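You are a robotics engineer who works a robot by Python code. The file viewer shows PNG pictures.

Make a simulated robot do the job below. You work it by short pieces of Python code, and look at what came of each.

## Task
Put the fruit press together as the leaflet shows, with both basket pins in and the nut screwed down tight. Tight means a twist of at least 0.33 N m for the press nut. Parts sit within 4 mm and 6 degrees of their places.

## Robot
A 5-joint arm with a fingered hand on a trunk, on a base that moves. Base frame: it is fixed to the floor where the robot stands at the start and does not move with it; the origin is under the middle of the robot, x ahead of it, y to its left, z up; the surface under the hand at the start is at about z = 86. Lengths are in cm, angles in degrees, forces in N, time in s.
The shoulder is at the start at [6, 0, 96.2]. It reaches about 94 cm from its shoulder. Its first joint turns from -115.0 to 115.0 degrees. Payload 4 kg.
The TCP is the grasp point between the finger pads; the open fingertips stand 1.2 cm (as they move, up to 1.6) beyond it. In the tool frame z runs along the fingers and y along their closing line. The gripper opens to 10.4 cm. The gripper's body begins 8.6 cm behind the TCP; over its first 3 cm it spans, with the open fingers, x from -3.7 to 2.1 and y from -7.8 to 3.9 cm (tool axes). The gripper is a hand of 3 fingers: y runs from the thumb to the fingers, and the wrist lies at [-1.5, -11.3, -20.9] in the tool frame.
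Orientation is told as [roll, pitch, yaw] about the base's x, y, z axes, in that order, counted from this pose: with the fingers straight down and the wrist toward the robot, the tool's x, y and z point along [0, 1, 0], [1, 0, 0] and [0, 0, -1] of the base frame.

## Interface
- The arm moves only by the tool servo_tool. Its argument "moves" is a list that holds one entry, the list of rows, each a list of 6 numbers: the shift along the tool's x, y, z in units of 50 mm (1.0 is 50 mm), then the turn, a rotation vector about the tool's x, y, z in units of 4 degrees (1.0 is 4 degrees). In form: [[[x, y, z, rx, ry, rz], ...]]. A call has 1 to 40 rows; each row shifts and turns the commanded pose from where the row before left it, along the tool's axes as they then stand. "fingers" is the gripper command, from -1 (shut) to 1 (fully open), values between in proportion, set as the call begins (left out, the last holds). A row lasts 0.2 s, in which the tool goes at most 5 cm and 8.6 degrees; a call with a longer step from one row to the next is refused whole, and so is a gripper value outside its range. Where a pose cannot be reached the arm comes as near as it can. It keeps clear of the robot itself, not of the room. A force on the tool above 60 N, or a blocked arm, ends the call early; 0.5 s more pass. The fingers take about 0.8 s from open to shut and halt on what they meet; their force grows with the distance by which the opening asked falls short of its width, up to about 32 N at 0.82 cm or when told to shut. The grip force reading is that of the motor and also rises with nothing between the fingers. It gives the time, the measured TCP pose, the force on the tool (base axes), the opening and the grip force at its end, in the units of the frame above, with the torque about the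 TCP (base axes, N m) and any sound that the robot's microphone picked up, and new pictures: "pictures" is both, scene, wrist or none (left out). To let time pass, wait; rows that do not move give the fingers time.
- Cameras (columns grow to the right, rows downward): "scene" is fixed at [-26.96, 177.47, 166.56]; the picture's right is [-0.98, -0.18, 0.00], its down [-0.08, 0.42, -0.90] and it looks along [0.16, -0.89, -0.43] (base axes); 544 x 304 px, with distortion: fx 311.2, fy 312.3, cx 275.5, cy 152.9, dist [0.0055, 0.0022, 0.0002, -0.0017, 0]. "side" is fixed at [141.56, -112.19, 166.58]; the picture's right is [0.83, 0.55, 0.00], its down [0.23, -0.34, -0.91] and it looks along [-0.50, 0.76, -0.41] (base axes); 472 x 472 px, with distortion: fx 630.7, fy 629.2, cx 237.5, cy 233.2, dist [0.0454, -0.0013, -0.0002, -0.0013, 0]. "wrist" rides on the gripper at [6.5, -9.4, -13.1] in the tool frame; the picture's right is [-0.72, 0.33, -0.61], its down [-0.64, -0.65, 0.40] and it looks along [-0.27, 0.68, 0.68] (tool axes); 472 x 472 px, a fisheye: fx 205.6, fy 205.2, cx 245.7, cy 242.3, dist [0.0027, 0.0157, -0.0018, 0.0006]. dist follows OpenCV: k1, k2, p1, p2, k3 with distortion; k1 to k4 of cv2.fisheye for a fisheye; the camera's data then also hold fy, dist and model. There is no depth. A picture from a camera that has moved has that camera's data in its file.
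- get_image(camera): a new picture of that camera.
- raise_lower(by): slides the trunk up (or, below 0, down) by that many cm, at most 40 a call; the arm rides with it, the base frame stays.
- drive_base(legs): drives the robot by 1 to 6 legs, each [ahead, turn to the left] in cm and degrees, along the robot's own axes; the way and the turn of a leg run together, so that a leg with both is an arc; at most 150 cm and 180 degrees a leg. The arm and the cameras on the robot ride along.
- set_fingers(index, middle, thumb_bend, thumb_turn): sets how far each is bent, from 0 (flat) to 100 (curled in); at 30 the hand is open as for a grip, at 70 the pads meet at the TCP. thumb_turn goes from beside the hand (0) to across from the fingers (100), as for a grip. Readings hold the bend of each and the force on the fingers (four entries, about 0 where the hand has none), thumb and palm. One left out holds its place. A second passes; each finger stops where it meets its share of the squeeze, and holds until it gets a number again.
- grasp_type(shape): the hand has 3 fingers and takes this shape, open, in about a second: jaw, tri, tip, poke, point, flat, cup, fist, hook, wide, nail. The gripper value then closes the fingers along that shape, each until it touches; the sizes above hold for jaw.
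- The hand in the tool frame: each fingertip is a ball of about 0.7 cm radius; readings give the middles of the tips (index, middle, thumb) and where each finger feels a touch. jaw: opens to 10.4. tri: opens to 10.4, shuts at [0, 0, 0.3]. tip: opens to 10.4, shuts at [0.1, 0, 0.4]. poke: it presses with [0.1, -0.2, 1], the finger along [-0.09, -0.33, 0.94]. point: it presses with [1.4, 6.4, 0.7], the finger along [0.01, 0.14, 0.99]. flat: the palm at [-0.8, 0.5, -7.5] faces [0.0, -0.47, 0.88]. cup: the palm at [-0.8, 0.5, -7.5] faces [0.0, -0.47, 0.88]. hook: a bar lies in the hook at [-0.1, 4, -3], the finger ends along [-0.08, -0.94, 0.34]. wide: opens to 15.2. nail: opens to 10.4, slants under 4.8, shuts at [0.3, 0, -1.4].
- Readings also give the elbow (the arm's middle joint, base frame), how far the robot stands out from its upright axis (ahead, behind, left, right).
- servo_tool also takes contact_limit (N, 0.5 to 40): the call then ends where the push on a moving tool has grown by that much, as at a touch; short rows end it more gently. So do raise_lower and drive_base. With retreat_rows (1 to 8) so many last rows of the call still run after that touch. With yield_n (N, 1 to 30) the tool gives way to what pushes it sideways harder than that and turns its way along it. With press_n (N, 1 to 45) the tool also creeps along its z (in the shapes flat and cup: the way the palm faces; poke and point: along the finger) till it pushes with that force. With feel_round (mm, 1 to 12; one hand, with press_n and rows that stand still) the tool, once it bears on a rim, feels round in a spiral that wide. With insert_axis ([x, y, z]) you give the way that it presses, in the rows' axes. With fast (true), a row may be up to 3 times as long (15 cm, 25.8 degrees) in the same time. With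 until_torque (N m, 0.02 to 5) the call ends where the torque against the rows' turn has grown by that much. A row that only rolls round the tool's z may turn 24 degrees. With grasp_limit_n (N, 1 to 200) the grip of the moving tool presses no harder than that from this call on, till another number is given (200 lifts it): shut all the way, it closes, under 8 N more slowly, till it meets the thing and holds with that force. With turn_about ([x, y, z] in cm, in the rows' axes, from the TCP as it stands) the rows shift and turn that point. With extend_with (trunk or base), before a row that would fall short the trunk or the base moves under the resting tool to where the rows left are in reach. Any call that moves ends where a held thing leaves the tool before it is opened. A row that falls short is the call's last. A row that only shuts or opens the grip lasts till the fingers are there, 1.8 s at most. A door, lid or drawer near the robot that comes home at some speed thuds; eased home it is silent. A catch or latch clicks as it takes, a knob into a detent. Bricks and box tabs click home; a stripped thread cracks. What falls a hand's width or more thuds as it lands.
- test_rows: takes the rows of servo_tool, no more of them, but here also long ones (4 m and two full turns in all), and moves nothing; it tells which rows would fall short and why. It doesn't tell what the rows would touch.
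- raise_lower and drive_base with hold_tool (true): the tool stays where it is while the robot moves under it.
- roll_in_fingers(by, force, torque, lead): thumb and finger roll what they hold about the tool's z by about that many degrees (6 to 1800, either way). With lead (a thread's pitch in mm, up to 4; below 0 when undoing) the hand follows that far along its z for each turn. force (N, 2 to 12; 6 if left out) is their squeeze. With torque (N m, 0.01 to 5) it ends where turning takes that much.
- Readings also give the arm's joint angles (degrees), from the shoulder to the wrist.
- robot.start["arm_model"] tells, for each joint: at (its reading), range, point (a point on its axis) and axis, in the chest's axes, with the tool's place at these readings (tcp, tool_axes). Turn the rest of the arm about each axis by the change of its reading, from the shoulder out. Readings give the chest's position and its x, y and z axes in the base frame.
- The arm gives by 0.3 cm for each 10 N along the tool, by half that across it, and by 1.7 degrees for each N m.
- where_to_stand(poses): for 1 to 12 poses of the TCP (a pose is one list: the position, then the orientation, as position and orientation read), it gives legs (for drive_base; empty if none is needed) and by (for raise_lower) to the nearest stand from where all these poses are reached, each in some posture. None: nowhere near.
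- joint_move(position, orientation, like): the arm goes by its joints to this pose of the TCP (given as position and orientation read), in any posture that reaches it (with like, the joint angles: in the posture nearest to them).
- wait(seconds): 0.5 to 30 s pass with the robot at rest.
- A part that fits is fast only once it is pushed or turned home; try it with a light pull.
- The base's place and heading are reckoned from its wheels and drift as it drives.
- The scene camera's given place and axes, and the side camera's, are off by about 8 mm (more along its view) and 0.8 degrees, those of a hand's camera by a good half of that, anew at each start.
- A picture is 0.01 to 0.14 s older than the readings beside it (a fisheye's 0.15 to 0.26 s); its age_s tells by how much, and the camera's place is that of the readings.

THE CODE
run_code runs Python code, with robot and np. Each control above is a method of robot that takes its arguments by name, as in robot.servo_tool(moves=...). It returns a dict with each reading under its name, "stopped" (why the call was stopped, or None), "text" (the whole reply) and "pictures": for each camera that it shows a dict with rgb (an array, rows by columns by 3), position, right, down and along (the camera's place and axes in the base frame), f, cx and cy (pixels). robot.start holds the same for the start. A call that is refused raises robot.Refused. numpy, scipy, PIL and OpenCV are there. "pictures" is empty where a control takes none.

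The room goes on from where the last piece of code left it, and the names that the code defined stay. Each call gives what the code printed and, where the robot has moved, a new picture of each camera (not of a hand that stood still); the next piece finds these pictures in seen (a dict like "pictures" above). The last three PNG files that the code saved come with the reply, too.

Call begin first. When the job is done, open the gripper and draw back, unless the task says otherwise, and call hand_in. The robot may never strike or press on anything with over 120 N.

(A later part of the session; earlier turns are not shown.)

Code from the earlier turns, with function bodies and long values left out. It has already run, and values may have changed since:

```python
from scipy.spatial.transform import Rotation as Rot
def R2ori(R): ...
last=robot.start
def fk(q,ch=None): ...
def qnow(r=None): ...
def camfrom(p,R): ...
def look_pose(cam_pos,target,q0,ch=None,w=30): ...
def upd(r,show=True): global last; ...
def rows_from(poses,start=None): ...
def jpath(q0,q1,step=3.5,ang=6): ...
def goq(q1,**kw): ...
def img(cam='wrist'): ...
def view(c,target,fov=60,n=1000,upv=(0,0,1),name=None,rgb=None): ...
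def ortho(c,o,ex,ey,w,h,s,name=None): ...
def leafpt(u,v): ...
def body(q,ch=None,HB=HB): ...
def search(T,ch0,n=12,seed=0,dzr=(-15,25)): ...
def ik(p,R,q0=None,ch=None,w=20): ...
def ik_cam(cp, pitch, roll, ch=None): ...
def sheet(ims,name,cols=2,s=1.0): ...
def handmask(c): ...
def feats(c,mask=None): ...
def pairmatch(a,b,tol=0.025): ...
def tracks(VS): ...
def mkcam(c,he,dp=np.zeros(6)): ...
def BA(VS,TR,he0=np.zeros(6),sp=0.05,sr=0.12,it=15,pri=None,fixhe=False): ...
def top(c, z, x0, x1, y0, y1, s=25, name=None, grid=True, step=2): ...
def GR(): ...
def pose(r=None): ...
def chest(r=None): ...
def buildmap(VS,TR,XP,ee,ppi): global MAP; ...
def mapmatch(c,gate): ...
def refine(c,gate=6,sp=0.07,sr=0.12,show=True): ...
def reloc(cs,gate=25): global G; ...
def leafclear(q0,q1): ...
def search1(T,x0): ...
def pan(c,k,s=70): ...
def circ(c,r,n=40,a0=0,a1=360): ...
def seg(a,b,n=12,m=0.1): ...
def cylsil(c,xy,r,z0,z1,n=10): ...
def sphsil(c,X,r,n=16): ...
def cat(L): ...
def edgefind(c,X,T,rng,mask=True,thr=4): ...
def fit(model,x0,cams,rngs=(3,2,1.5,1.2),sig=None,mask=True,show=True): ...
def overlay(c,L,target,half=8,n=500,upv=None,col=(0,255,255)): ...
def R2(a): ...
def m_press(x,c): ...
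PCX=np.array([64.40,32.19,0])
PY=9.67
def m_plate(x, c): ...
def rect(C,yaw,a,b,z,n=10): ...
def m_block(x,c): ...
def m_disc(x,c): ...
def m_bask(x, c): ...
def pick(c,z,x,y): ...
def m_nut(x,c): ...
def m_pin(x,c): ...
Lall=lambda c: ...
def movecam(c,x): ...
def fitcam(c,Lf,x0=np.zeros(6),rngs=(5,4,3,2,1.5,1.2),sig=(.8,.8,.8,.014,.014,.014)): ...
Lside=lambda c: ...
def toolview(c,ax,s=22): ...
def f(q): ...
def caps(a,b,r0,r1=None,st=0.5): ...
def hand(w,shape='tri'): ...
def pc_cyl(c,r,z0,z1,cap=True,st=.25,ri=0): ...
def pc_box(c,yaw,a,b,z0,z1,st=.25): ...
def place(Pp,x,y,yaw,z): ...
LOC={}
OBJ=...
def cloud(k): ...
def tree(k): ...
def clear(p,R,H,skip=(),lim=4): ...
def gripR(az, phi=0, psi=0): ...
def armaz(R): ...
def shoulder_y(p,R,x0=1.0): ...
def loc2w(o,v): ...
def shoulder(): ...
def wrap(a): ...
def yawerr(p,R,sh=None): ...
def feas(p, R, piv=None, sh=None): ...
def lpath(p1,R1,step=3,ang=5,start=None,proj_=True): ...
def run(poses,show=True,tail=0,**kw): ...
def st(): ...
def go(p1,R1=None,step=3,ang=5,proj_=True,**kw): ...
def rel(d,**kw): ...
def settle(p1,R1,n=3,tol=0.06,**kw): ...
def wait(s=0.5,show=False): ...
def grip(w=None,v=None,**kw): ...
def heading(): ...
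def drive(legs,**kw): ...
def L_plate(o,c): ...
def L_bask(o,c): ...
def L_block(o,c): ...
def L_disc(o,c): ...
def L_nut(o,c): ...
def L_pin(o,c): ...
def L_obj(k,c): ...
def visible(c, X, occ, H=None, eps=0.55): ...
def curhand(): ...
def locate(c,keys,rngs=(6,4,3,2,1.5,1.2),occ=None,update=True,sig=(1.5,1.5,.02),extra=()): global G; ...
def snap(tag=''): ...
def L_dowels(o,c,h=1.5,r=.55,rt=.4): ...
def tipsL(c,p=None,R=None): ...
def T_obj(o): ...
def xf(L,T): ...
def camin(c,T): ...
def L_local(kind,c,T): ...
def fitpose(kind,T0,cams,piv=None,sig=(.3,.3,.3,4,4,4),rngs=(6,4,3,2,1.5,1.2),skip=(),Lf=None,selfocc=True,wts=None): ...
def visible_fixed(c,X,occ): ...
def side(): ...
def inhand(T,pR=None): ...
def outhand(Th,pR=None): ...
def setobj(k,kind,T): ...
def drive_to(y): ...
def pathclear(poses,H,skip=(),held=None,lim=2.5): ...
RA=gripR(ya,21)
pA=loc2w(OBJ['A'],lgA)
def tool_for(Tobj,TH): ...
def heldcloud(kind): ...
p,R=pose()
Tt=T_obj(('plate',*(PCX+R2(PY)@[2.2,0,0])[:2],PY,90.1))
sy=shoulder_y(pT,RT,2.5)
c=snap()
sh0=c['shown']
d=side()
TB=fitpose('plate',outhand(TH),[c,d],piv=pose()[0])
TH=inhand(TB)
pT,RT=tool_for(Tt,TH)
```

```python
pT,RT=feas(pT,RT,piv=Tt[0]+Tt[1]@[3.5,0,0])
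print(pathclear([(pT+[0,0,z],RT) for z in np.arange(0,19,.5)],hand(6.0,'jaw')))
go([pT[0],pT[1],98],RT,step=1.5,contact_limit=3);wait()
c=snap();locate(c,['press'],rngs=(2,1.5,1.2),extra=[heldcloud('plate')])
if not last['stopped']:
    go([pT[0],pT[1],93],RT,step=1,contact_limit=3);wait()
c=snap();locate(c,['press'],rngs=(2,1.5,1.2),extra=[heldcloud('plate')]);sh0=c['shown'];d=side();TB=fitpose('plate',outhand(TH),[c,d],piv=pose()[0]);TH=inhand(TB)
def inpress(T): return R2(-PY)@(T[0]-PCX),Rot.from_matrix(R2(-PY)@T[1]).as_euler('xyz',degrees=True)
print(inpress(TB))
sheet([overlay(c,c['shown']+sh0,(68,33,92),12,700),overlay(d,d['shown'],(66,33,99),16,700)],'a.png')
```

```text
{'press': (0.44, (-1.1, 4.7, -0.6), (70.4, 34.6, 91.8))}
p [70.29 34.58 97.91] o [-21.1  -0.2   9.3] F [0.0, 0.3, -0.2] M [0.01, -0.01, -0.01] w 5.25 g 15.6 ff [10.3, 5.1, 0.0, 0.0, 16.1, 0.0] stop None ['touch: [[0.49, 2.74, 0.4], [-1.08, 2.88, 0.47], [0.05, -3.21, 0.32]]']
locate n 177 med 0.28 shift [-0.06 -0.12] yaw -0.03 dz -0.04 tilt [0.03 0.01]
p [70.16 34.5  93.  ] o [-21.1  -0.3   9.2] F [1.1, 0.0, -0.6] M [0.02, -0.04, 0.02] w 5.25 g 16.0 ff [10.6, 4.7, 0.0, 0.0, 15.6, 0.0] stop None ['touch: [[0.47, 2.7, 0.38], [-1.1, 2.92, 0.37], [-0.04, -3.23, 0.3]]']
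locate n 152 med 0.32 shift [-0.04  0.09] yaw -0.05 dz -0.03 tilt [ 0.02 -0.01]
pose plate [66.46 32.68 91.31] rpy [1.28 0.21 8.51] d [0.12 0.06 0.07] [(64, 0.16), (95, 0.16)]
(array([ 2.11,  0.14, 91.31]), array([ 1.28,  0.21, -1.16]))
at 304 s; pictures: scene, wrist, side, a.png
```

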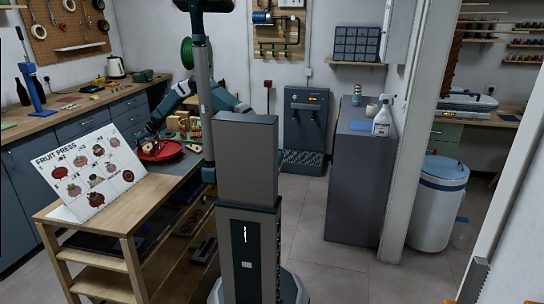

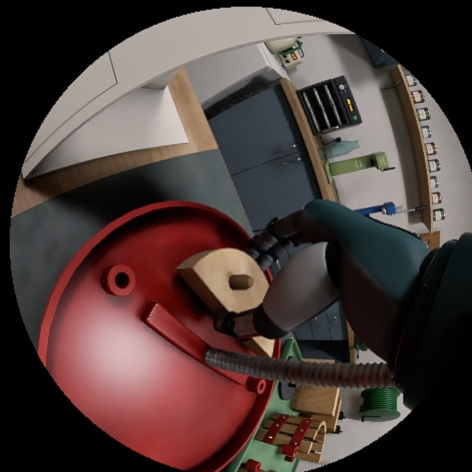

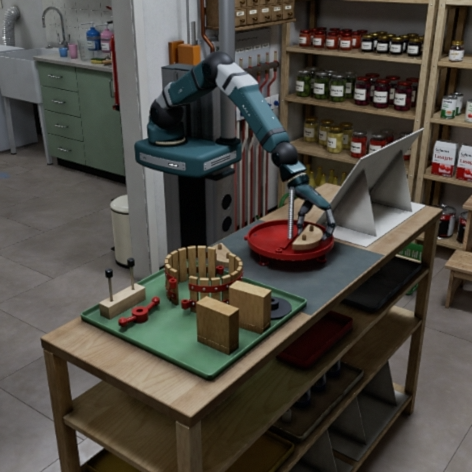

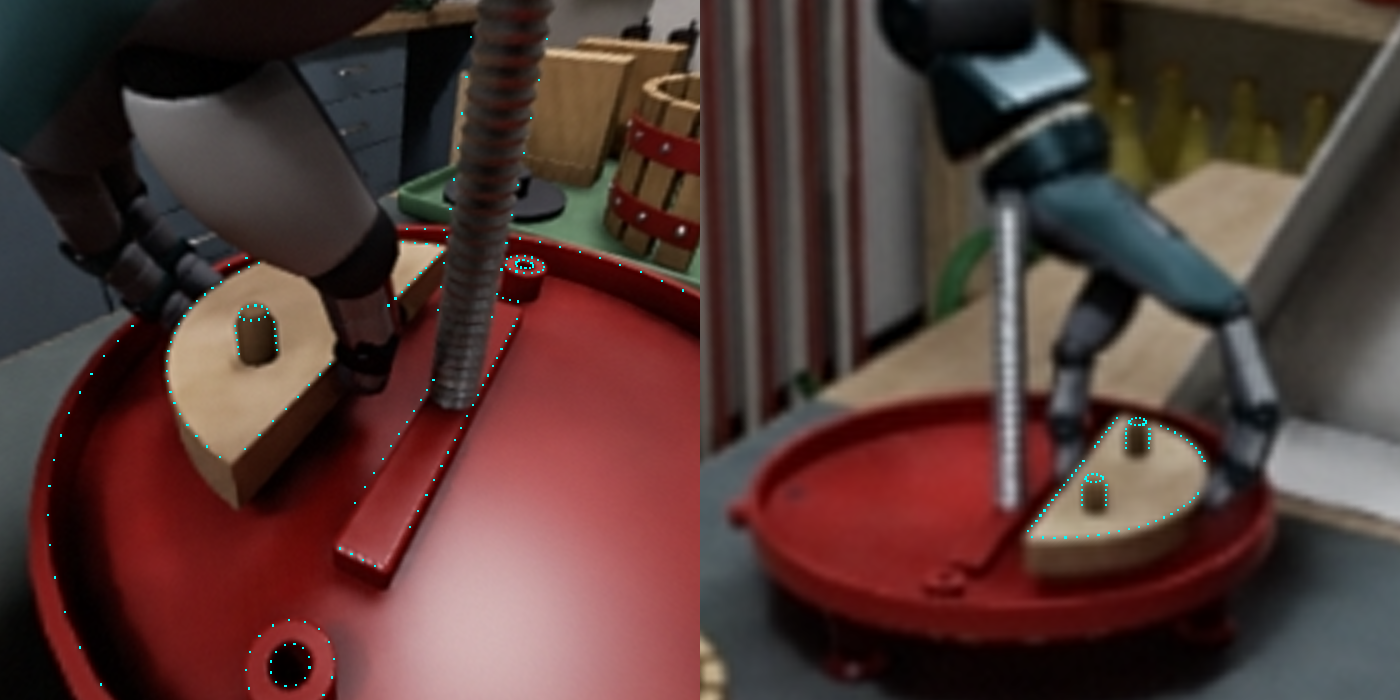

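```python
p,R=pose();go([p[0],p[1]-.1,91.4],R,step=.25,contact_limit=2.5);wait(show=True)
grip(6.4);wait(show=True)
p,R=pose();go([p[0],p[1],97],R,step=1,contact_limit=3);wait()
c=snap();locate(c,['press'],rngs=(2,1.5,1.2),extra=[place(LOC['plate'],66.46,32.6,8.5,90.1)]);d=side()
T=fitpose('plate',T_obj(('plate',66.46,32.6,8.5,90.1)),[c,d],sig=(.4,.4,.3,.05,.05,4));setobj('A','plate',T);print(inpress(T))
sheet([overlay(c,c['shown'],(68,33,92),12,700),overlay(d,d['shown'],(66,33,94),14,700)],'a.png')
```

```text
p [70.36 34.65 91.99] o [-21.2  -0.5   9.4] F [1.0, -0.3, 0.8] M [0.01, -0.06, -0.01] w 5.25 g 15.7 ff [12.2, 4.7, 0.0, 0.1, 15.7, 0.1] stop stopped in row 7: the force on the tool changed by as much as was asked; the commanded pose now lies on the row's line, as far along as the tool got ['touch: [[0.65, 2.71, 0.43], [-1.11, 2.96, 0.41], [0.02, -3.15, 0.26]]', "stopped in row 7: the force on the tool changed by as much as was asked; the commanded pose now lies on the row's line, as far along as the tool got"]
p [70.31 34.66 91.99] o [-21.2  -0.5   9.4] F [0.6, 1.1, 1.4] M [0.01, -0.07, 0.03] w 5.25 g 16.0 ff [11.8, 4.9, 0.0, 0.1, 15.6, 0.0] stop None ['mean force: [0.05, 0.03, 1.4]', 'touch: [[0.65, 2.64, 0.52], [-1.11, 2.87, 0.38], [0.02, -3.23, 0.27]]']
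p [70.36 34.7  91.99] o [-21.1  -0.3   9.2] F [0.1, -1.3, -0.1] M [0.0, -0.01, 0.0] w 6.36 g 0.0 ff [0.4, 0.1, 0.0, 0.1, 0.0, 0.0] stop None ['mean force: [-0.05, -0.06, 0.79]', 'touch: [[0.96, 3.95, 1.23], -, -]']
   tips [[0.61, 3.73, 0.36], [-1.13, 3.89, 0.4], [0.12, -4.21, 0.25]]
p [70.37 34.69 92.01] o [-21.1  -0.3   9.2] F [0.0, -0.6, 0.7] M [0.01, -0.01, 0.01] w 6.37 g 0.0 ff [0.7, 0.1, 0.0, 0.0, 0.0, 0.0] stop None ['mean force: [-0.09, -0.51, 0.26]', 'touch: [[1.14, 3.9, 1.18], -, -]']
p [70.19 34.81 96.8 ] o [-21.1  -0.3   9.3] F [-0.7, 0.2, -0.6] M [-0.01, -0.06, 0.01] w 6.33 g 0.0 ff [0.0, 0.1, 0.1, 0.1, 0.1, 0.0] stop None 
locate n 188 med 0.27 shift [ 0.16 -0.03] yaw -0.1 dz 0.04 tilt [0.02 0.02]
pose plate [66.51 32.61 90.25] rpy [ 0.   -0.    8.21] d [0.05 0.01 0.15] [(76, 0.12), (103, 0.14)]
A [66.51 32.61  8.21 90.25]
(array([ 2.15,  0.06, 90.25]), array([ 0.  , -0.  , -1.46]))
at 311 s; pictures: scene, wrist, side, a.png
```

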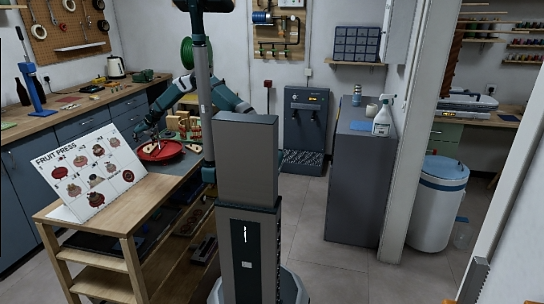

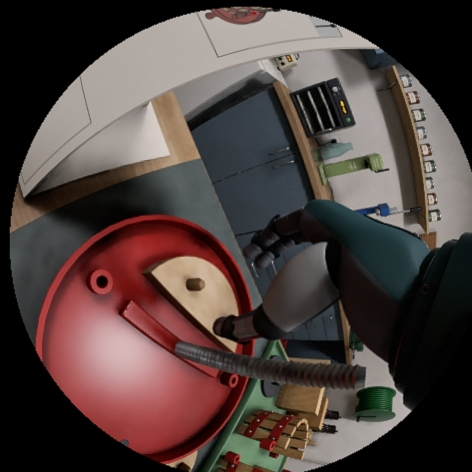

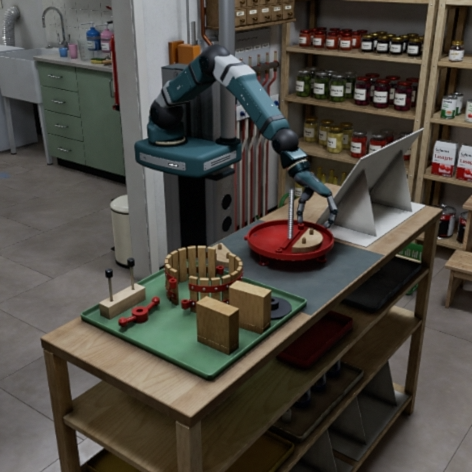

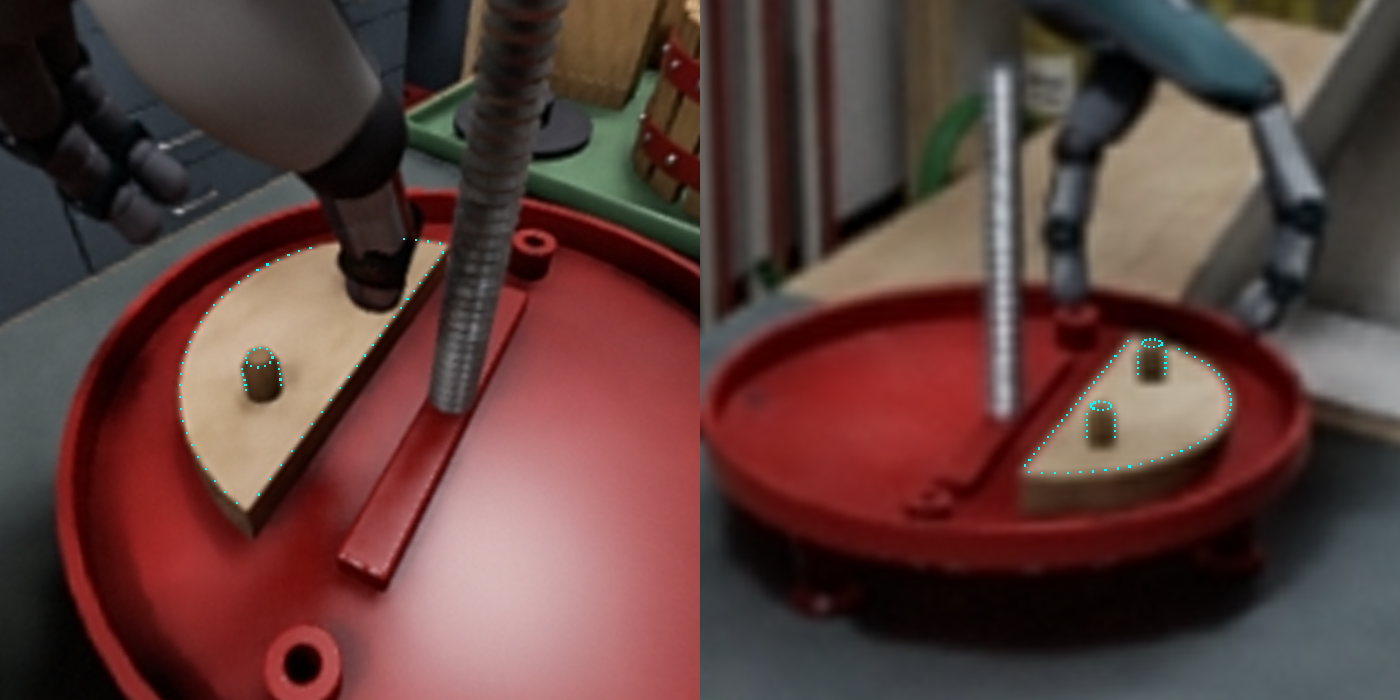

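```python
_hand=hand
def hand(w,shape='tri'):
    if shape not in('poke','point','fist'): return _hand(w,shape)
    S_=[]
    ch=dict(poke=[[(1.2,2.4,-7.5),(.8,1.8,-3.6),(.4,.9,-1.2),(.15,.05,.38)],[(-1.2,3.2,-7.9),(-1.1,3.4,-3.0),(-1,.4,-3.0),(-.85,-.4,-4.7)],[(.3,-2.2,-9.5),(.3,-4.2,-5.6),(.5,-1.6,-2.7),(.72,-.36,-4.06)]],
       point=[[(1.2,2.4,-7.5),(1.4,5,-3.9),(1.45,5.8,-1.7),(1.49,6.32,-.05)],[(-1.2,3.2,-7.9),(-1.1,2.3,-2.9),(-1,-.5,-3.8),(-1,-.7,-5.8)],[(.8,-2.2,-9.5),(1.2,-1.5,-5.3),(1.6,1.2,-2.5),(1.82,3.12,-2.63)]],
       fist=[[(1.2,2.4,-7.5),(1,2.3,-2.9),(.7,-.5,-3.8),(.5,-.6,-5.6)],[(-1.2,3.2,-7.9),(-1.1,2.3,-2.9),(-1,-.5,-3.8),(-1,-.7,-5.8)],[(.8,-2.2,-9.5),(1.2,-2,-5.3),(1.8,.3,-2.5),(2,2,-1.95)]])[shape]
    for J in ch[:2]: S_+=[caps(J[0],J[1],.9),caps(J[1],J[2],.8),caps(J[2],J[3],.75,.7)]
    J=ch[2];S_+=[caps(J[0],J[1],1.7,1.3),caps(J[1],J[2],.9,.8),caps(J[2],J[3],.78,.72)]
    for x0,x1 in ((-1.5,-2.6),(-.3,-1.3),(1,0)): S_+=[caps((x0,2.5,-8.4),(x0,-1,-10),1.35,1.7),caps((x0,-1,-10),(x1,-5,-11.8),1.7,1.9)]
    S_+=[caps((-1.65,-6.3,-14.2),(-1.65,-11.3,-20.9),3.4,4.6),caps((6.9,-9.8,-13.8),(6.9,-10.3,-14.3),1.9),caps((1,-7.5,-13.5),(6,-10,-14.5),.8)]
    return np.vstack(S_)
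TIP=np.array([.15,.05,.38])
def P2W(x,y,z): return PCX+R2(PY)@np.array([x,y,z],float)
def tippose(X,R,tip=TIP): 
    X=np.array(X,float);return feas(X-R@tip,R,piv=X)
Hp=hand(0,'poke');Hn=Hp[np.linalg.norm(Hp[:,:3]-TIP,axis=1)>0.9]
for psi in (0,10,20):
    for phi in (0,10,20):
        ps=[tippose(P2W(x,0,91.5),gripR(0,phi,psi)) for x in np.linspace(10.2,7.6,5)]
        print(psi,phi,R2ori(ps[0][1]).round(),pathclear(ps,Hn,['A']),clear(*ps[0],Hn).get('A'),clear(*ps[0],Hp).get('press'))
```

```text
0 0 [  0.   0. -18.] {'press': (-2.37, (-1.6, -6.6, -14.6), (71.8, 33.3, 91.9))} (0.79, (0.3, 0.5, -0.4)) (-0.89, (-1.6, -7.8, -16.2))
0 10 [-10.   0.  -4.] {'press': (-1.38, (-1.6, -6.9, -15.0), (71.8, 33.4, 91.9))} (0.83, (0.3, 0.5, -0.4)) (-0.04, (-1.6, -7.8, -16.2))
0 20 [-20.   0.   8.] {'press': (-0.34, (-1.6, -6.9, -15.0), (71.8, 33.4, 91.9))} (0.79, (0.3, 0.5, -0.4)) (0.41, (0.3, 0.7, -0.8))
10 0 [  0.  10. -18.] {'press': (-0.82, (-1.6, -6.9, -15.0), (71.9, 33.3, 91.9))} (0.91, (0.3, 0.5, -0.4)) (0.28, (0.3, 0.7, -0.8))
10 10 [-10.  10.   0.] {'press': (0.03, (-1.6, -7.2, -15.4), (71.9, 33.4, 91.9))} (0.94, (0.3, 0.5, -0.4)) (0.2, (0.3, 0.7, -0.8))
10 20 [-20.  10.  15.] {'press': (0.21, (0.4, 0.9, -1.2), (74.5, 33.9, 91.9))} (0.86, (0.3, 0.5, -0.4)) (0.21, (0.4, 0.9, -1.2))
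20 0 [  0.  20. -18.] {'press': (0.05, (0.4, 0.9, -1.2), (74.5, 33.7, 91.9))} (1.01, (0.3, 0.5, -0.4)) (0.05, (0.4, 0.9, -1.2))
20 10 [-10.  20.   9.] {'press': (-0.02, (0.4, 0.9, -1.2), (74.6, 33.8, 91.9))} (1.02, (0.3, 0.5, -0.4)) (-0.02, (0.4, 0.9, -1.2))
20 20 [-20.  20.  26.] {'press': (0.03, (0.4, 0.9, -1.2), (74.5, 33.9, 91.9))} (0.87, (0.3, 0.5, -0.4)) (0.03, (0.4, 0.9, -1.2))
at 311 s; pictures: none, as the robot has not moved
```

```python
for psi in (0,6,12,18,25):
    for phi in (10,18,26,34):
        ps=[tippose(P2W(x,0,91.75),gripR(0,phi,psi)) for x in np.linspace(10.05,7.5,5)]
        print(psi,phi,R2ori(ps[0][1]).round(),clear(*ps[0],Hn).get('press'),clear(*ps[-1],Hn[Hn[:,2]<-5]).get('press'),clear(*ps[-1],Hn).get('leaf'))
```

```text
0 10 [-10.   0.  -4.] (-0.03, (-1.6, -7.5, -15.8)) (-1.38, (-1.6, -6.6, -14.6)) None
0 18 [-18.   0.   6.] (0.42, (-1.6, -7.5, -15.8)) (-0.57, (-1.6, -6.6, -14.6)) None
0 26 [-26.   0.  14.] (0.68, (0.3, 0.7, -0.8)) (0.29, (-1.6, -6.3, -14.2)) None
0 34 [-34.   0.  21.] (0.68, (0.4, 0.9, -1.2)) (1.25, (-1.6, -6.3, -14.2)) None
6 10 [-10.   6.  -2.] (0.57, (0.3, 0.7, -0.8)) (-0.72, (-1.6, -6.9, -15.0)) None
6 18 [-18.   6.   9.] (0.57, (0.3, 0.7, -0.8)) (-0.22, (-1.6, -6.9, -15.0)) None
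6 26 [-26.   6.  18.] (0.58, (0.4, 0.9, -1.2)) (0.37, (-1.6, -6.9, -15.0)) None
6 34 [-34.   6.  25.] (0.58, (0.4, 0.9, -1.2)) (1.18, (-1.6, -6.3, -14.2)) None
12 10 [-10.  12.   1.] (0.44, (0.3, 0.7, -0.8)) (0.5, (-1.6, -6.9, -15.0)) None
12 18 [-18.  12.  14.] (0.45, (0.4, 0.9, -1.2)) (0.65, (-1.6, -6.9, -15.0)) None
12 26 [-26.  12.  23.] (0.47, (0.4, 0.9, -1.2)) (0.8, (-1.6, -6.9, -15.0)) None
12 34 [-34.  12.  30.] (0.52, (0.4, 0.9, -1.2)) (1.31, (-1.6, -6.9, -15.0)) None
18 10 [-10.  18.   6.] (0.32, (0.4, 0.9, -1.2)) (1.96, (-1.6, -7.2, -15.4)) None
18 18 [-18.  18.  21.] (0.33, (0.4, 0.9, -1.2)) (1.77, (-1.6, -7.2, -15.4)) None
18 26 [-26.  18.  30.] (0.4, (0.4, 0.9, -1.2)) (1.51, (-1.6, -7.2, -15.4)) None
18 34 [-34.  18.  36.] (0.49, (0.4, 0.9, -1.2)) (1.62, (-1.6, -6.9, -15.0)) None
25 10 [-10.  25.  17.] (0.15, (0.4, 0.9, -1.2)) (2.86, (1.0, 2.0, -5.1)) None
25 18 [-18.  25.  33.] (0.26, (0.4, 0.9, -1.2)) (2.72, (1.0, 2.0, -5.1)) None
25 26 [-26.  25.  41.] (0.41, (0.4, 0.9, -1.2)) (2.35, (-1.6, -7.2, -15.4)) None
25 34 [-34.  25.  45.] (0.55, (0.5, 1.0, -1.6)) (2.09, (-1.6, -7.2, -15.4)) None
at 311 s; pictures: none, as the robot has not moved
```

```python
p,R=pose();go([p[0],p[1],110],R,step=2)
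upd(robot.grasp_type(shape='poke'),False);print(last['fingertips'])
Rp=gripR(0,10,17)
def tipgo(X,R,tip=TIP,**kw):
    p,R=tippose(X,R,tip);return go(p,R,**kw)
def tipnow(tip=TIP):
    p,R=pose();return R2(-PY)@(p+R@tip-PCX)
tipgo(P2W(10.05,0,110),Rp);tipgo(P2W(10.05,0,94),Rp,step=2,contact_limit=4);wait()
c=snap();locate(c,['press','A'],rngs=(2,1.5,1.2));print(tipnow())
tipgo(P2W(10.05,0.03,91.8),Rp,step=.6,contact_limit=2.5);print(tipnow())
if not last['stopped']:
    tipgo(P2W(7.0,0.03,91.75),Rp,step=.3,contact_limit=3.5);wait(show=True);print(tipnow())
c=snap();d=side();T=fitpose('plate',T_obj(('plate',*P2W(-.1,0,0)[:2],PY,90.25)),[c,d],sig=(.4,.4,.05,.05,.05,3),skip=['A']);print(inpress(T))
sheet([overlay(c,c['shown'],(68,33,92),12,700),overlay(d,d['shown'],(66,33,94),14,700)],'a.png')
```

```text
p [ 70.61  34.9  110.15] o [-21.   -0.3   9.2] F [0.2, 0.0, 0.4] M [0.0, 0.02, 0.01] w 6.33 g 0.1 ff [0.0, 0.0, 0.0, 0.1, 0.0, 0.1] stop None 
[[0.19, 0.5, 0.33], [-0.97, -0.29, -4.43], [1.17, 0.23, -3.86]]
p [ 73.68  33.71 110.17] o [-12.1  13.6   6.3] F [0.6, -0.5, 0.6] M [0.04, 0.0, -0.02] w 0.0 g 0.1 ff [0.0, 0.0, 0.0, 0.0, 0.0, 0.0] stop None ['out of reach, approached as far as the arm can: row 5 (row 5: the arm is stretched; short by 0.8 cm and 4.0 degrees)']
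p [74.28 33.79 94.45] o [-10.   16.7   5.4] F [0.2, 0.1, -0.8] M [-0.02, -0.01, 0.01] w 0.0 g 0.0 ff [0.1, 0.1, 0.0, 0.0, 0.0, 0.0] stop None 
locate n 229 med 0.24 shift [-0.13  0.1 ] yaw 0.38 dz -0.07 tilt [0.07 0.05]
[ 9.85  0.12 94.08]
p [74.22 33.95 92.26] o [-9.6 17.2  5.4] F [-0.4, 0.3, 0.5] M [0.02, 0.01, -0.01] w 0.0 g 0.0 ff [0.1, 0.1, 0.0, 0.0, 0.0, 0.0] stop None 
[ 9.91  0.18 91.86]
p [71.53 33.45 92.31] o [-10.   17.3   5.2] F [3.0, 0.9, 1.1] M [-0.01, -0.02, -0.02] w 0.0 g 0.0 ff [2.7, 0.0, 0.1, 0.1, 0.1, 0.0] stop None ['touch: [[0.22, -0.29, 0.55], -, -]']
p [71.73 33.32 92.25] o [-10.   17.3   5.2] F [4.5, 1.1, -0.4] M [-0.04, 0.02, -0.01] w 0.0 g 0.2 ff [4.3, 0.1, 0.1, 0.0, 0.1, 0.1] stop None ['mean force: [3.18, 0.53, 0.17]', 'touch: [[0.18, -0.39, 0.51], -, -]']
[ 7.35 -0.03 91.85]
pose plate [64.3  32.03 90.28] rpy [0.   0.   9.93] d [-0.01 -0.14  0.03] [(89, 0.3), (97, 0.21)]
(array([-0.13, -0.14, 90.28]), array([0.  , 0.  , 0.26]))
at 328 s; pictures: scene, wrist, side, a.png
```

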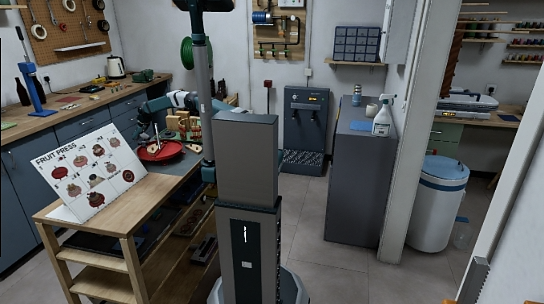

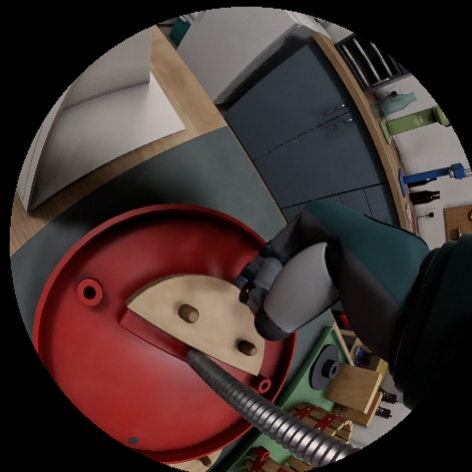

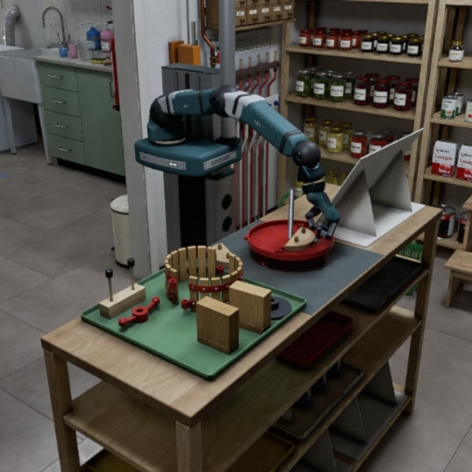

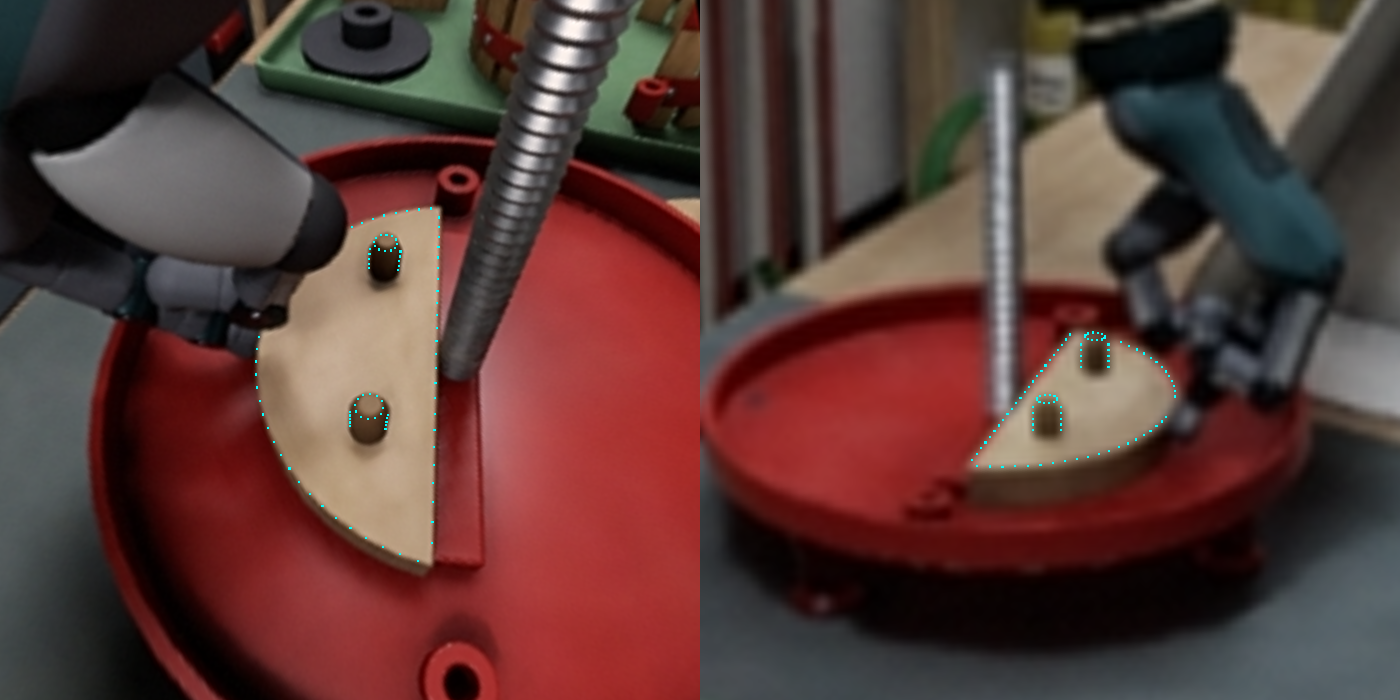

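```python
setobj('A','plate',T)
tipgo(P2W(8.6,0,92.0),Rp,step=.5);tipgo(P2W(9,0,100),Rp,step=2);go(P2W(6,0,112),gripR(0,5,5))
go([52,38,114],gripR(-18));wait()
upd(robot.grasp_type(shape='tri'),False);grip(2.4)
c=snap();locate(c,['press','B'],rngs=(3,2,1.5,1.2));d=side()
T=fitpose('plate',T_obj(OBJ['A']),[c,d],sig=(.4,.4,.05,.05,.05,3),skip=['A']);print(inpress(T));setobj('A','plate',T)
RB=gripR(-4,-10);pB=loc2w(OBJ['B'],(2.95,3.2,3.2))+R2(-4)@[0,-.07,0];sy=shoulder_y(pB,RB,.3);print(sy,clear(pB,RB,hand(2.4),['B']))
go([52,55,114],gripR(0));drive_to(sy)
go(pB+[0,0,12],RB);wait();c=snap();reloc(c);locate(c,['press','B','B1','B2','A'])
print(R2ori(feas(pB,RB)[1]))
```

```text
A [64.3  32.03  9.93 90.28]
p [72.76 33.62 92.37] o [-10.   16.8   5.1] F [-0.6, 0.6, 0.9] M [-0.01, 0.01, 0.0] w 0.0 g 0.1 ff [0.0, 0.0, 0.0, 0.0, 0.0, 0.1] stop None 
p [ 73.35  33.6  100.52] o [-10.   16.8   5.6] F [0.9, 0.2, 0.4] M [0.01, 0.01, -0.06] w 0.0 g 0.0 ff [0.0, 0.0, 0.0, 0.0, 0.0, 0.0] stop None 
p [ 70.18  33.17 111.94] o [ -5.1   5.1 -10.6] F [-0.4, 0.9, 0.2] M [0.01, -0.03, 0.03] w 0.0 g 0.0 ff [0.1, 0.1, 0.0, 0.1, 0.0, 0.0] stop None 
p [ 51.93  38.16 113.87] o [  0.2  -0.1 -20.4] F [0.0, -0.3, -0.1] M [0.01, 0.01, -0.06] w 0.0 g 0.1 ff [0.0, 0.0, 0.1, 0.0, 0.0, 0.1] stop None 
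p [ 52.04  38.19 113.9 ] o [  0.2   0.  -20.4] F [0.8, -0.2, 0.5] M [0.03, -0.01, 0.0] w 2.49 g 0.1 ff [0.0, 0.0, 0.1, 0.0, 0.0, 0.0] stop None ['mean force: [0.04, 0.07, 0.01]']
   tips [[0.86, 1.9, 0.45], [-0.88, 1.85, 0.3], [-0.03, -2.02, 0.35]]
locate n 237 med 0.13 shift [-0.01 -0.02] yaw -0.27 dz 0.03 tilt [0.02 0.01]
pose plate [64.34 32.07 90.26] rpy [0.   0.   9.62] d [ 0.05  0.04 -0.02] [(72, 0.16), (100, 0.19)]
(array([-0.08, -0.1 , 90.26]), array([ 0.  ,  0.  , -0.05]))
A [64.34 32.07  9.62 90.26]
7.30221198186223 {'press': (3.19, (1.0, 3.3, -3.4))}
p [ 52.38  55.03 114.03] o [ 0.2  0.1 -1.6] F [0.4, 0.1, 0.5] M [0.01, 0.0, -0.02] w 2.51 g 0.1 ff [0.0, 0.0, 0.1, 0.0, 0.0, 0.0] stop None 
drive None base [ -0.32  13.31 115.29] heading -93.44 shoulder [-0.68  7.32] []
p [ 52.61  18.11 101.15] o [10.   0.3 -4.1] F [-0.4, 0.9, 1.4] M [-0.01, 0.0, 0.0] w 2.51 g 0.1 ff [0.0, 0.1, 0.0, 0.0, 0.0, 0.0] stop None 
reloc n 20 inl 13 med 0.76 G [0.03 0.19] 0.26 tcp shift [0.36 0.28 0.  ]
locate n 503 med 0.23 shift [ 0.01 -0.04] yaw 0.06 dz 0.06 tilt [0.  0.1]
[10.    0.   -4.21]
at 347 s; pictures: scene, wrist, side
```

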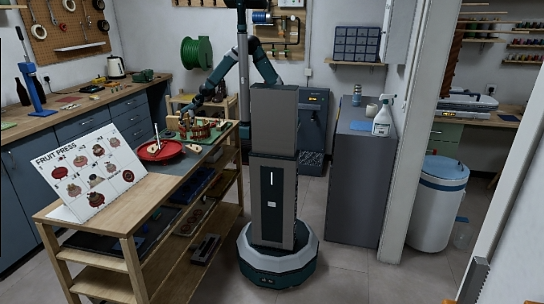

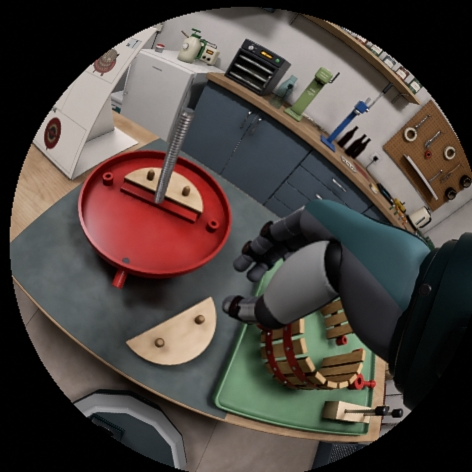

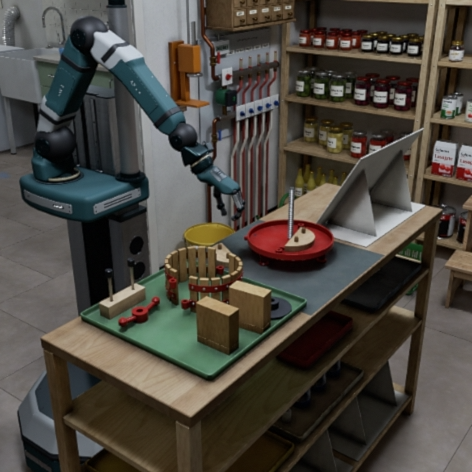

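```python
go(pB+[0,0,2],RB,step=2);wait();c=snap();locate(c,['press','B','A'],rngs=(2,1.5,1.2))
go(pB+[0,0,-.4],RB,step=0.25,contact_limit=2.0);wait(show=True);print(pB)
TH=inhand(T_obj(OBJ['B']));oB=OBJ.pop('B')
grip(v=-1,grasp_limit_n=14);wait(1,show=True);print(last['fingertips'])
rel([0,0,3],step=0.5);wait(1.5,show=True);print(last['fingertips'])
c=snap();d=side();TB=fitpose('plate',outhand(TH),[c,d],piv=pose()[0],sig=(.3,.3,.3,8,8,4),rngs=(8,6,4,3,2,1.5,1.2));TH=inhand(TB)
sheet([overlay(c,c['shown'],pB+[-3,1,2],9,700),overlay(d,d['shown'],pB+[-3,1,2],12,700)],'a.png')
```

```text
p [52.34 18.25 91.06] o [10.2 -0.2 -4.1] F [-0.2, -0.3, 0.4] M [0.01, 0.03, 0.02] w 2.51 g 0.1 ff [0.0, 0.1, 0.0, 0.0, 0.0, 0.1] stop None 
locate n 309 med 0.27 shift [-0.   0.1] yaw -0.32 dz 0.06 tilt [-0.02  0.03]
p [52.91 18.16 89.09] o [10.  -0.3 -4.4] F [0.9, 1.3, 1.9] M [0.01, -0.01, 0.02] w 2.42 g 0.1 ff [0.0, 1.7, 0.0, 0.0, 0.0, 0.0] stop stopped in row 10: the force on the tool changed by as much as was asked; the commanded pose now lies on the row's line, as far along as the tool got ['touch: [-, [-1.33, 1.74, 1.22], -]', "stopped in row 10: the force on the tool changed by as much as was asked; the commanded pose now lies on the row's line, as far along as the tool got"]
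p [52.89 18.16 89.13] o [10.  -0.3 -4.4] F [-0.1, 0.0, 2.6] M [-0.06, -0.07, 0.04] w 2.43 g 0.0 ff [0.0, 2.5, 0.1, 0.0, 0.0, 0.0] stop None ['mean force: [0.33, 0.6, 2.22]', 'touch: [-, [-1.32, 1.71, 1.22], -]']
[52.59 18.22 89.14]
p [52.9  18.12 89.11] o [ 9.9 -0.3 -4.3] F [-0.6, 0.3, 2.3] M [0.01, -0.02, 0.03] w 0.35 g 14.2 ff [1.3, 3.4, 0.0, 0.1, 4.0, 0.0] stop None ['mean force: [0.46, 0.15, 2.79]', 'touch: [[0.43, 0.19, 0.47], [-0.76, 0.26, 0.71], [0.0, -0.78, 0.3]]']
   tips [[0.87, 0.56, 0.42], [-0.91, 0.67, 0.39], [-0.04, -1.36, 0.27]]
p [52.69 18.24 89.13] o [10.  -0.5 -4.3] F [-0.7, 0.7, 3.2] M [-0.05, -0.12, 0.01] w 0.21 g 13.7 ff [8.9, 11.8, 0.0, 0.0, 12.1, 0.1] stop None ['mean force: [-0.12, 1.05, 2.71]', 'touch: [[0.39, 0.21, 0.37], [-0.75, 0.45, 0.88], [-0.12, -0.71, 0.29]]']
[[0.83, 0.35, 0.28], [-1.04, 0.58, 0.35], [-0.12, -1.22, 0.26]]
p [52.78 17.97 92.08] o [10.2  0.  -4.8] F [-0.6, 0.6, -0.8] M [-0.01, -0.06, 0.0] w 0.29 g 14.1 ff [7.1, 10.3, 0.0, 0.0, 11.7, 0.1] stop None ['touch: [[0.36, 0.26, 0.36], [-0.59, 0.25, 0.68], [0.0, -0.6, 0.24]]']
p [52.79 17.97 92.07] o [10.1  0.  -4.8] F [-0.2, 0.0, -0.9] M [-0.05, -0.03, -0.02] w 0.16 g 14.2 ff [6.2, 11.5, 0.1, 0.0, 12.1, 0.1] stop None ['mean force: [0.21, 0.19, -0.46]', 'touch: [[0.52, 0.2, 0.36], [-0.6, 0.4, 0.7], [0.02, -0.54, 0.25]]']
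[[0.93, 0.41, 0.27], [-0.98, 0.74, 0.5], [0.02, -1.15, 0.32]]
pose plate [51.75 22.36 88.75] rpy [  -5.86   -4.64 -128.99] d [ 0.26 -0.08 -0.28] [(68, 0.18), (48, 0.24)]
at 357 s; pictures: scene, wrist, side, a.png
```

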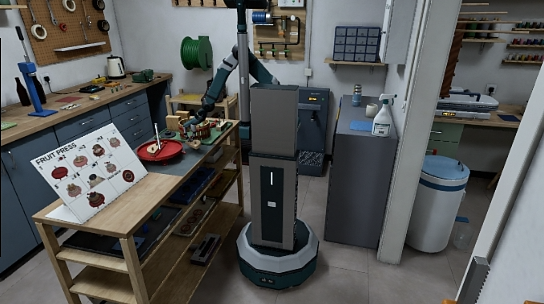

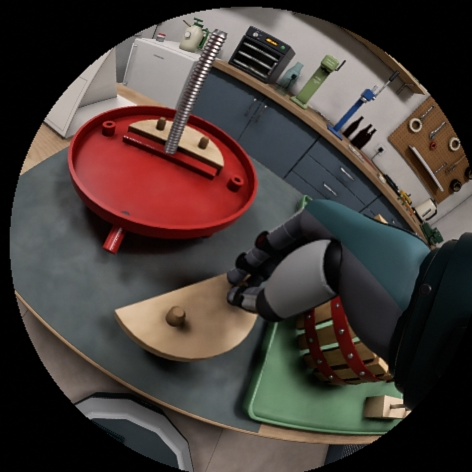

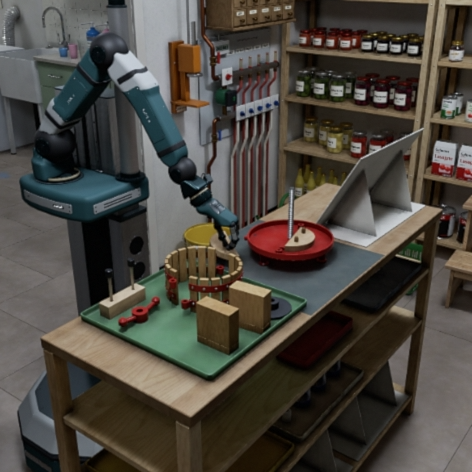

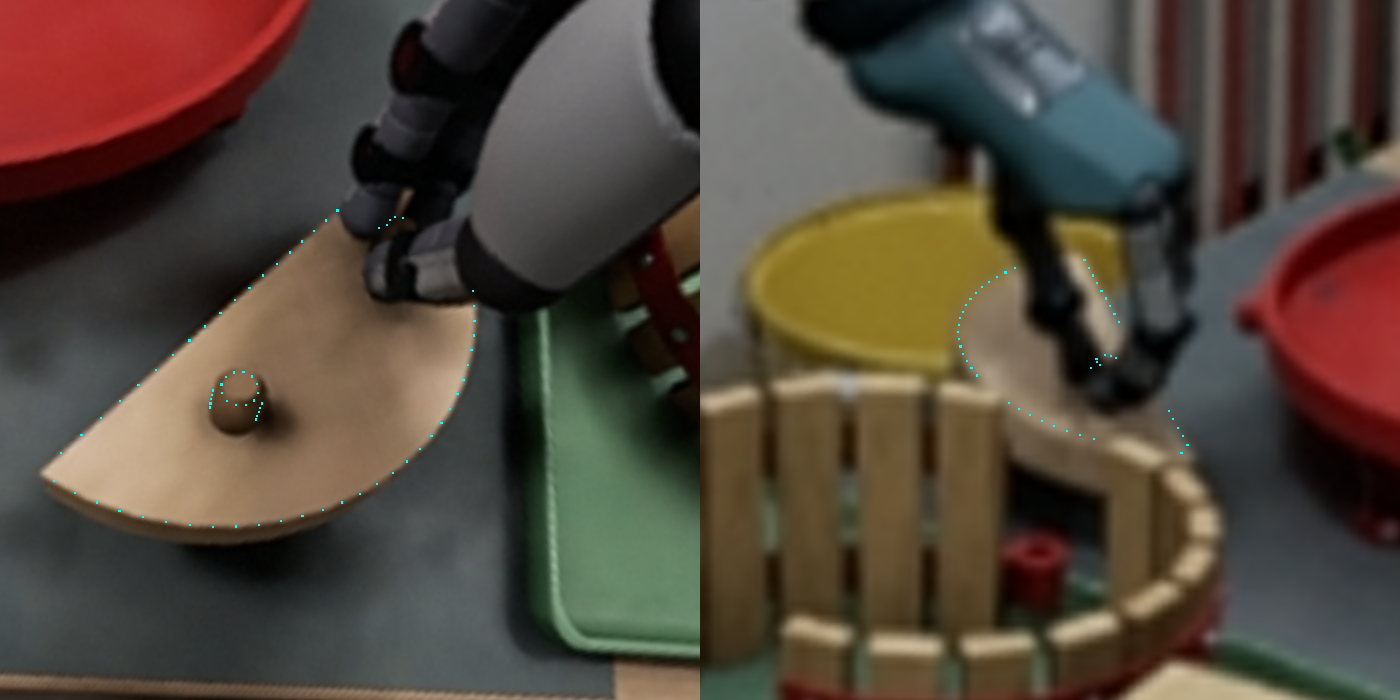

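```python
wait(3,True);c=snap();d=side();TB=fitpose('plate',outhand(TH),[c,d],piv=pose()[0]);TH=inhand(TB)
Tt=T_obj(('plate',*P2W(-.5,0,0)[:2],PY+180,90.26));pT,RT=tool_for(Tt,TH);sy=shoulder_y(pT,RT,2.5);print(pT,R2ori(RT),armaz(RT),sy)
print(pathclear([(pT+[0,0,z],RT) for z in np.arange(0,12,.5)],hand(2.0)))
```

```text
p [52.79 17.97 92.07] o [10.1  0.  -4.8] F [0.4, 1.0, -0.1] M [0.0, -0.01, 0.0] w 0.22 g 13.5 ff [6.0, 13.3, 0.1, 0.0, 12.3, 0.0] stop None ['mean force: [0.0, -0.03, -0.85]', 'touch: [[0.35, 0.14, 0.42], [-0.43, 0.27, 0.64], [-0.04, -0.7, 0.26]]']
pose plate [51.93 22.22 88.48] rpy [  -2.63   -3.3  -129.71] d [-0.06 -0.09 -0.15] [(29, 0.27), (34, 0.34)]
[61.56 28.44 93.84] [ 11.3   -4.04 -45.39] -31.907655025510742 62.152641671348874
{'press': (1.76, (0.9, 1.7, 0.4), (61.6, 28.4, 93.8)), 'A': (2.24, (0.9, 1.7, 0.4), (61.6, 28.4, 93.8))}
at 360 s; pictures: scene, wrist, side
```

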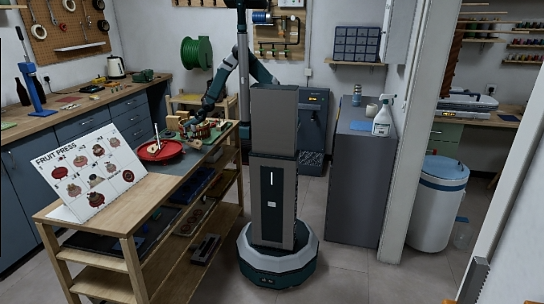

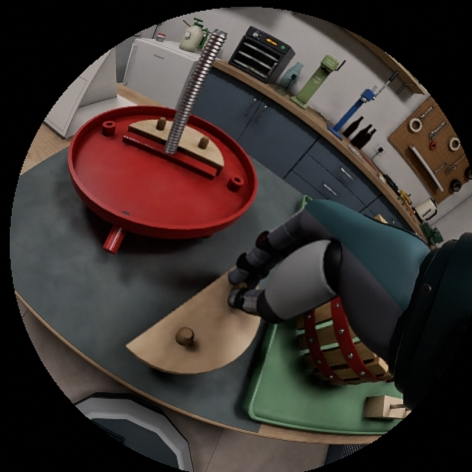

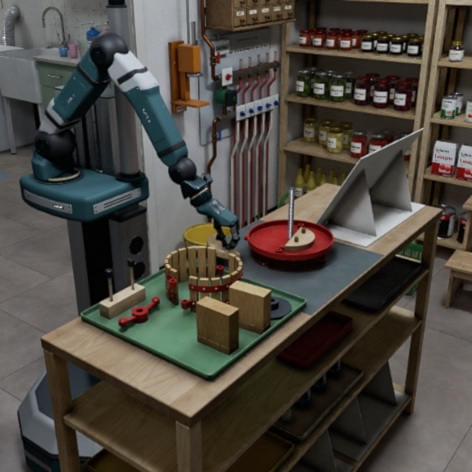

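```python
dw=TB[0]+TB[1]@[2.95,3.2,2.7];T0=TB
Q=Rot.from_rotvec(np.radians(14)*(TB[1]@[1,0,0])).as_matrix();T0=(dw+Q@(TB[0]-dw),Q@TB[1])
TB=fitpose('plate',T0,[c,d],piv=dw,sig=(.3,.3,.3,8,8,6),rngs=(12,9,6,4,3,2,1.5,1.2))
print((LOC['plate']@TB[1].T+TB[0])[:,2].min())
sheet([overlay(c,c['shown'],pB+[-3,1,2],9,700),overlay(d,d['shown'],pB+[-3,1,2],12,700)],'a.png')
```

```text
pose plate [53.39 21.26 86.46] rpy [  25.52   -3.25 -133.67] d [ 0.06  0.14 -0.76] [(24, 0.56), (24, 0.17)]
83.53760133963414
at 360 s; pictures: a.png
```

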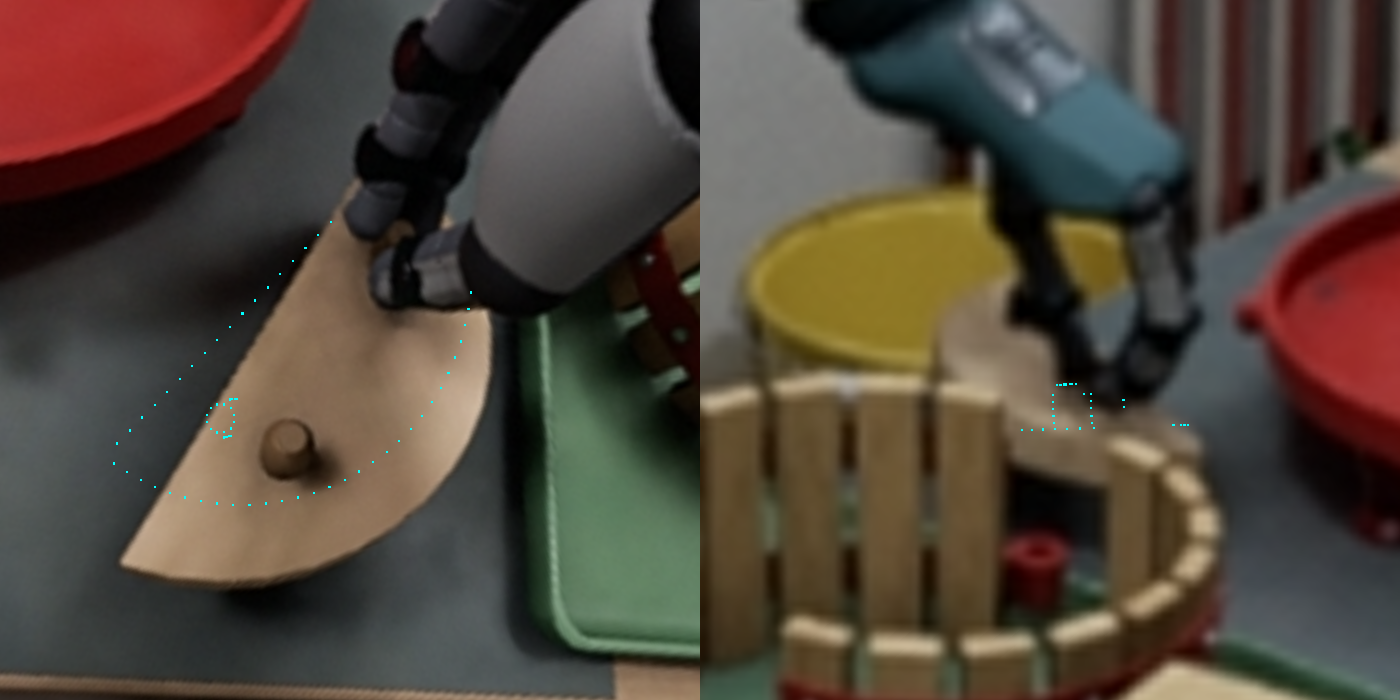

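```python
dw=pose()[0]+[0,0,-.4]
for dy in (8,14,20):
    Rr=Rot.from_euler('xyz',[0,-3,-129+dy],degrees=True).as_matrix();T0=(dw-Rr@[2.95,3.2,2.8],Rr)
    TB=fitpose('plate',T0,[c,d],piv=dw,sig=(.2,.2,.2,6,6,6),rngs=(8,6,4,3,2,1.5,1.2))
    if dy==14: Tk=TB;sheet([overlay(c,c['shown'],pB+[-3,1,2],9,700),overlay(d,d['shown'],pB+[-3,1,2],12,700)],'a.png')
```

```text
pose plate [50.7  21.88 88.4 ] rpy [  -3.88   -7.95 -115.57] d [-0.14  0.14 -0.31] [(70, 0.11), (58, 0.79)]
pose plate [50.7  21.88 88.4 ] rpy [  -3.89   -7.95 -115.56] d [-0.14  0.14 -0.31] [(70, 0.11), (58, 0.79)]
pose plate [51.2  21.74 88.6 ] rpy [   6.85    1.36 -111.26] d [-0.03 -0.07  0.02] [(48, 0.29), (50, 0.59)]
at 360 s; pictures: a.png
```

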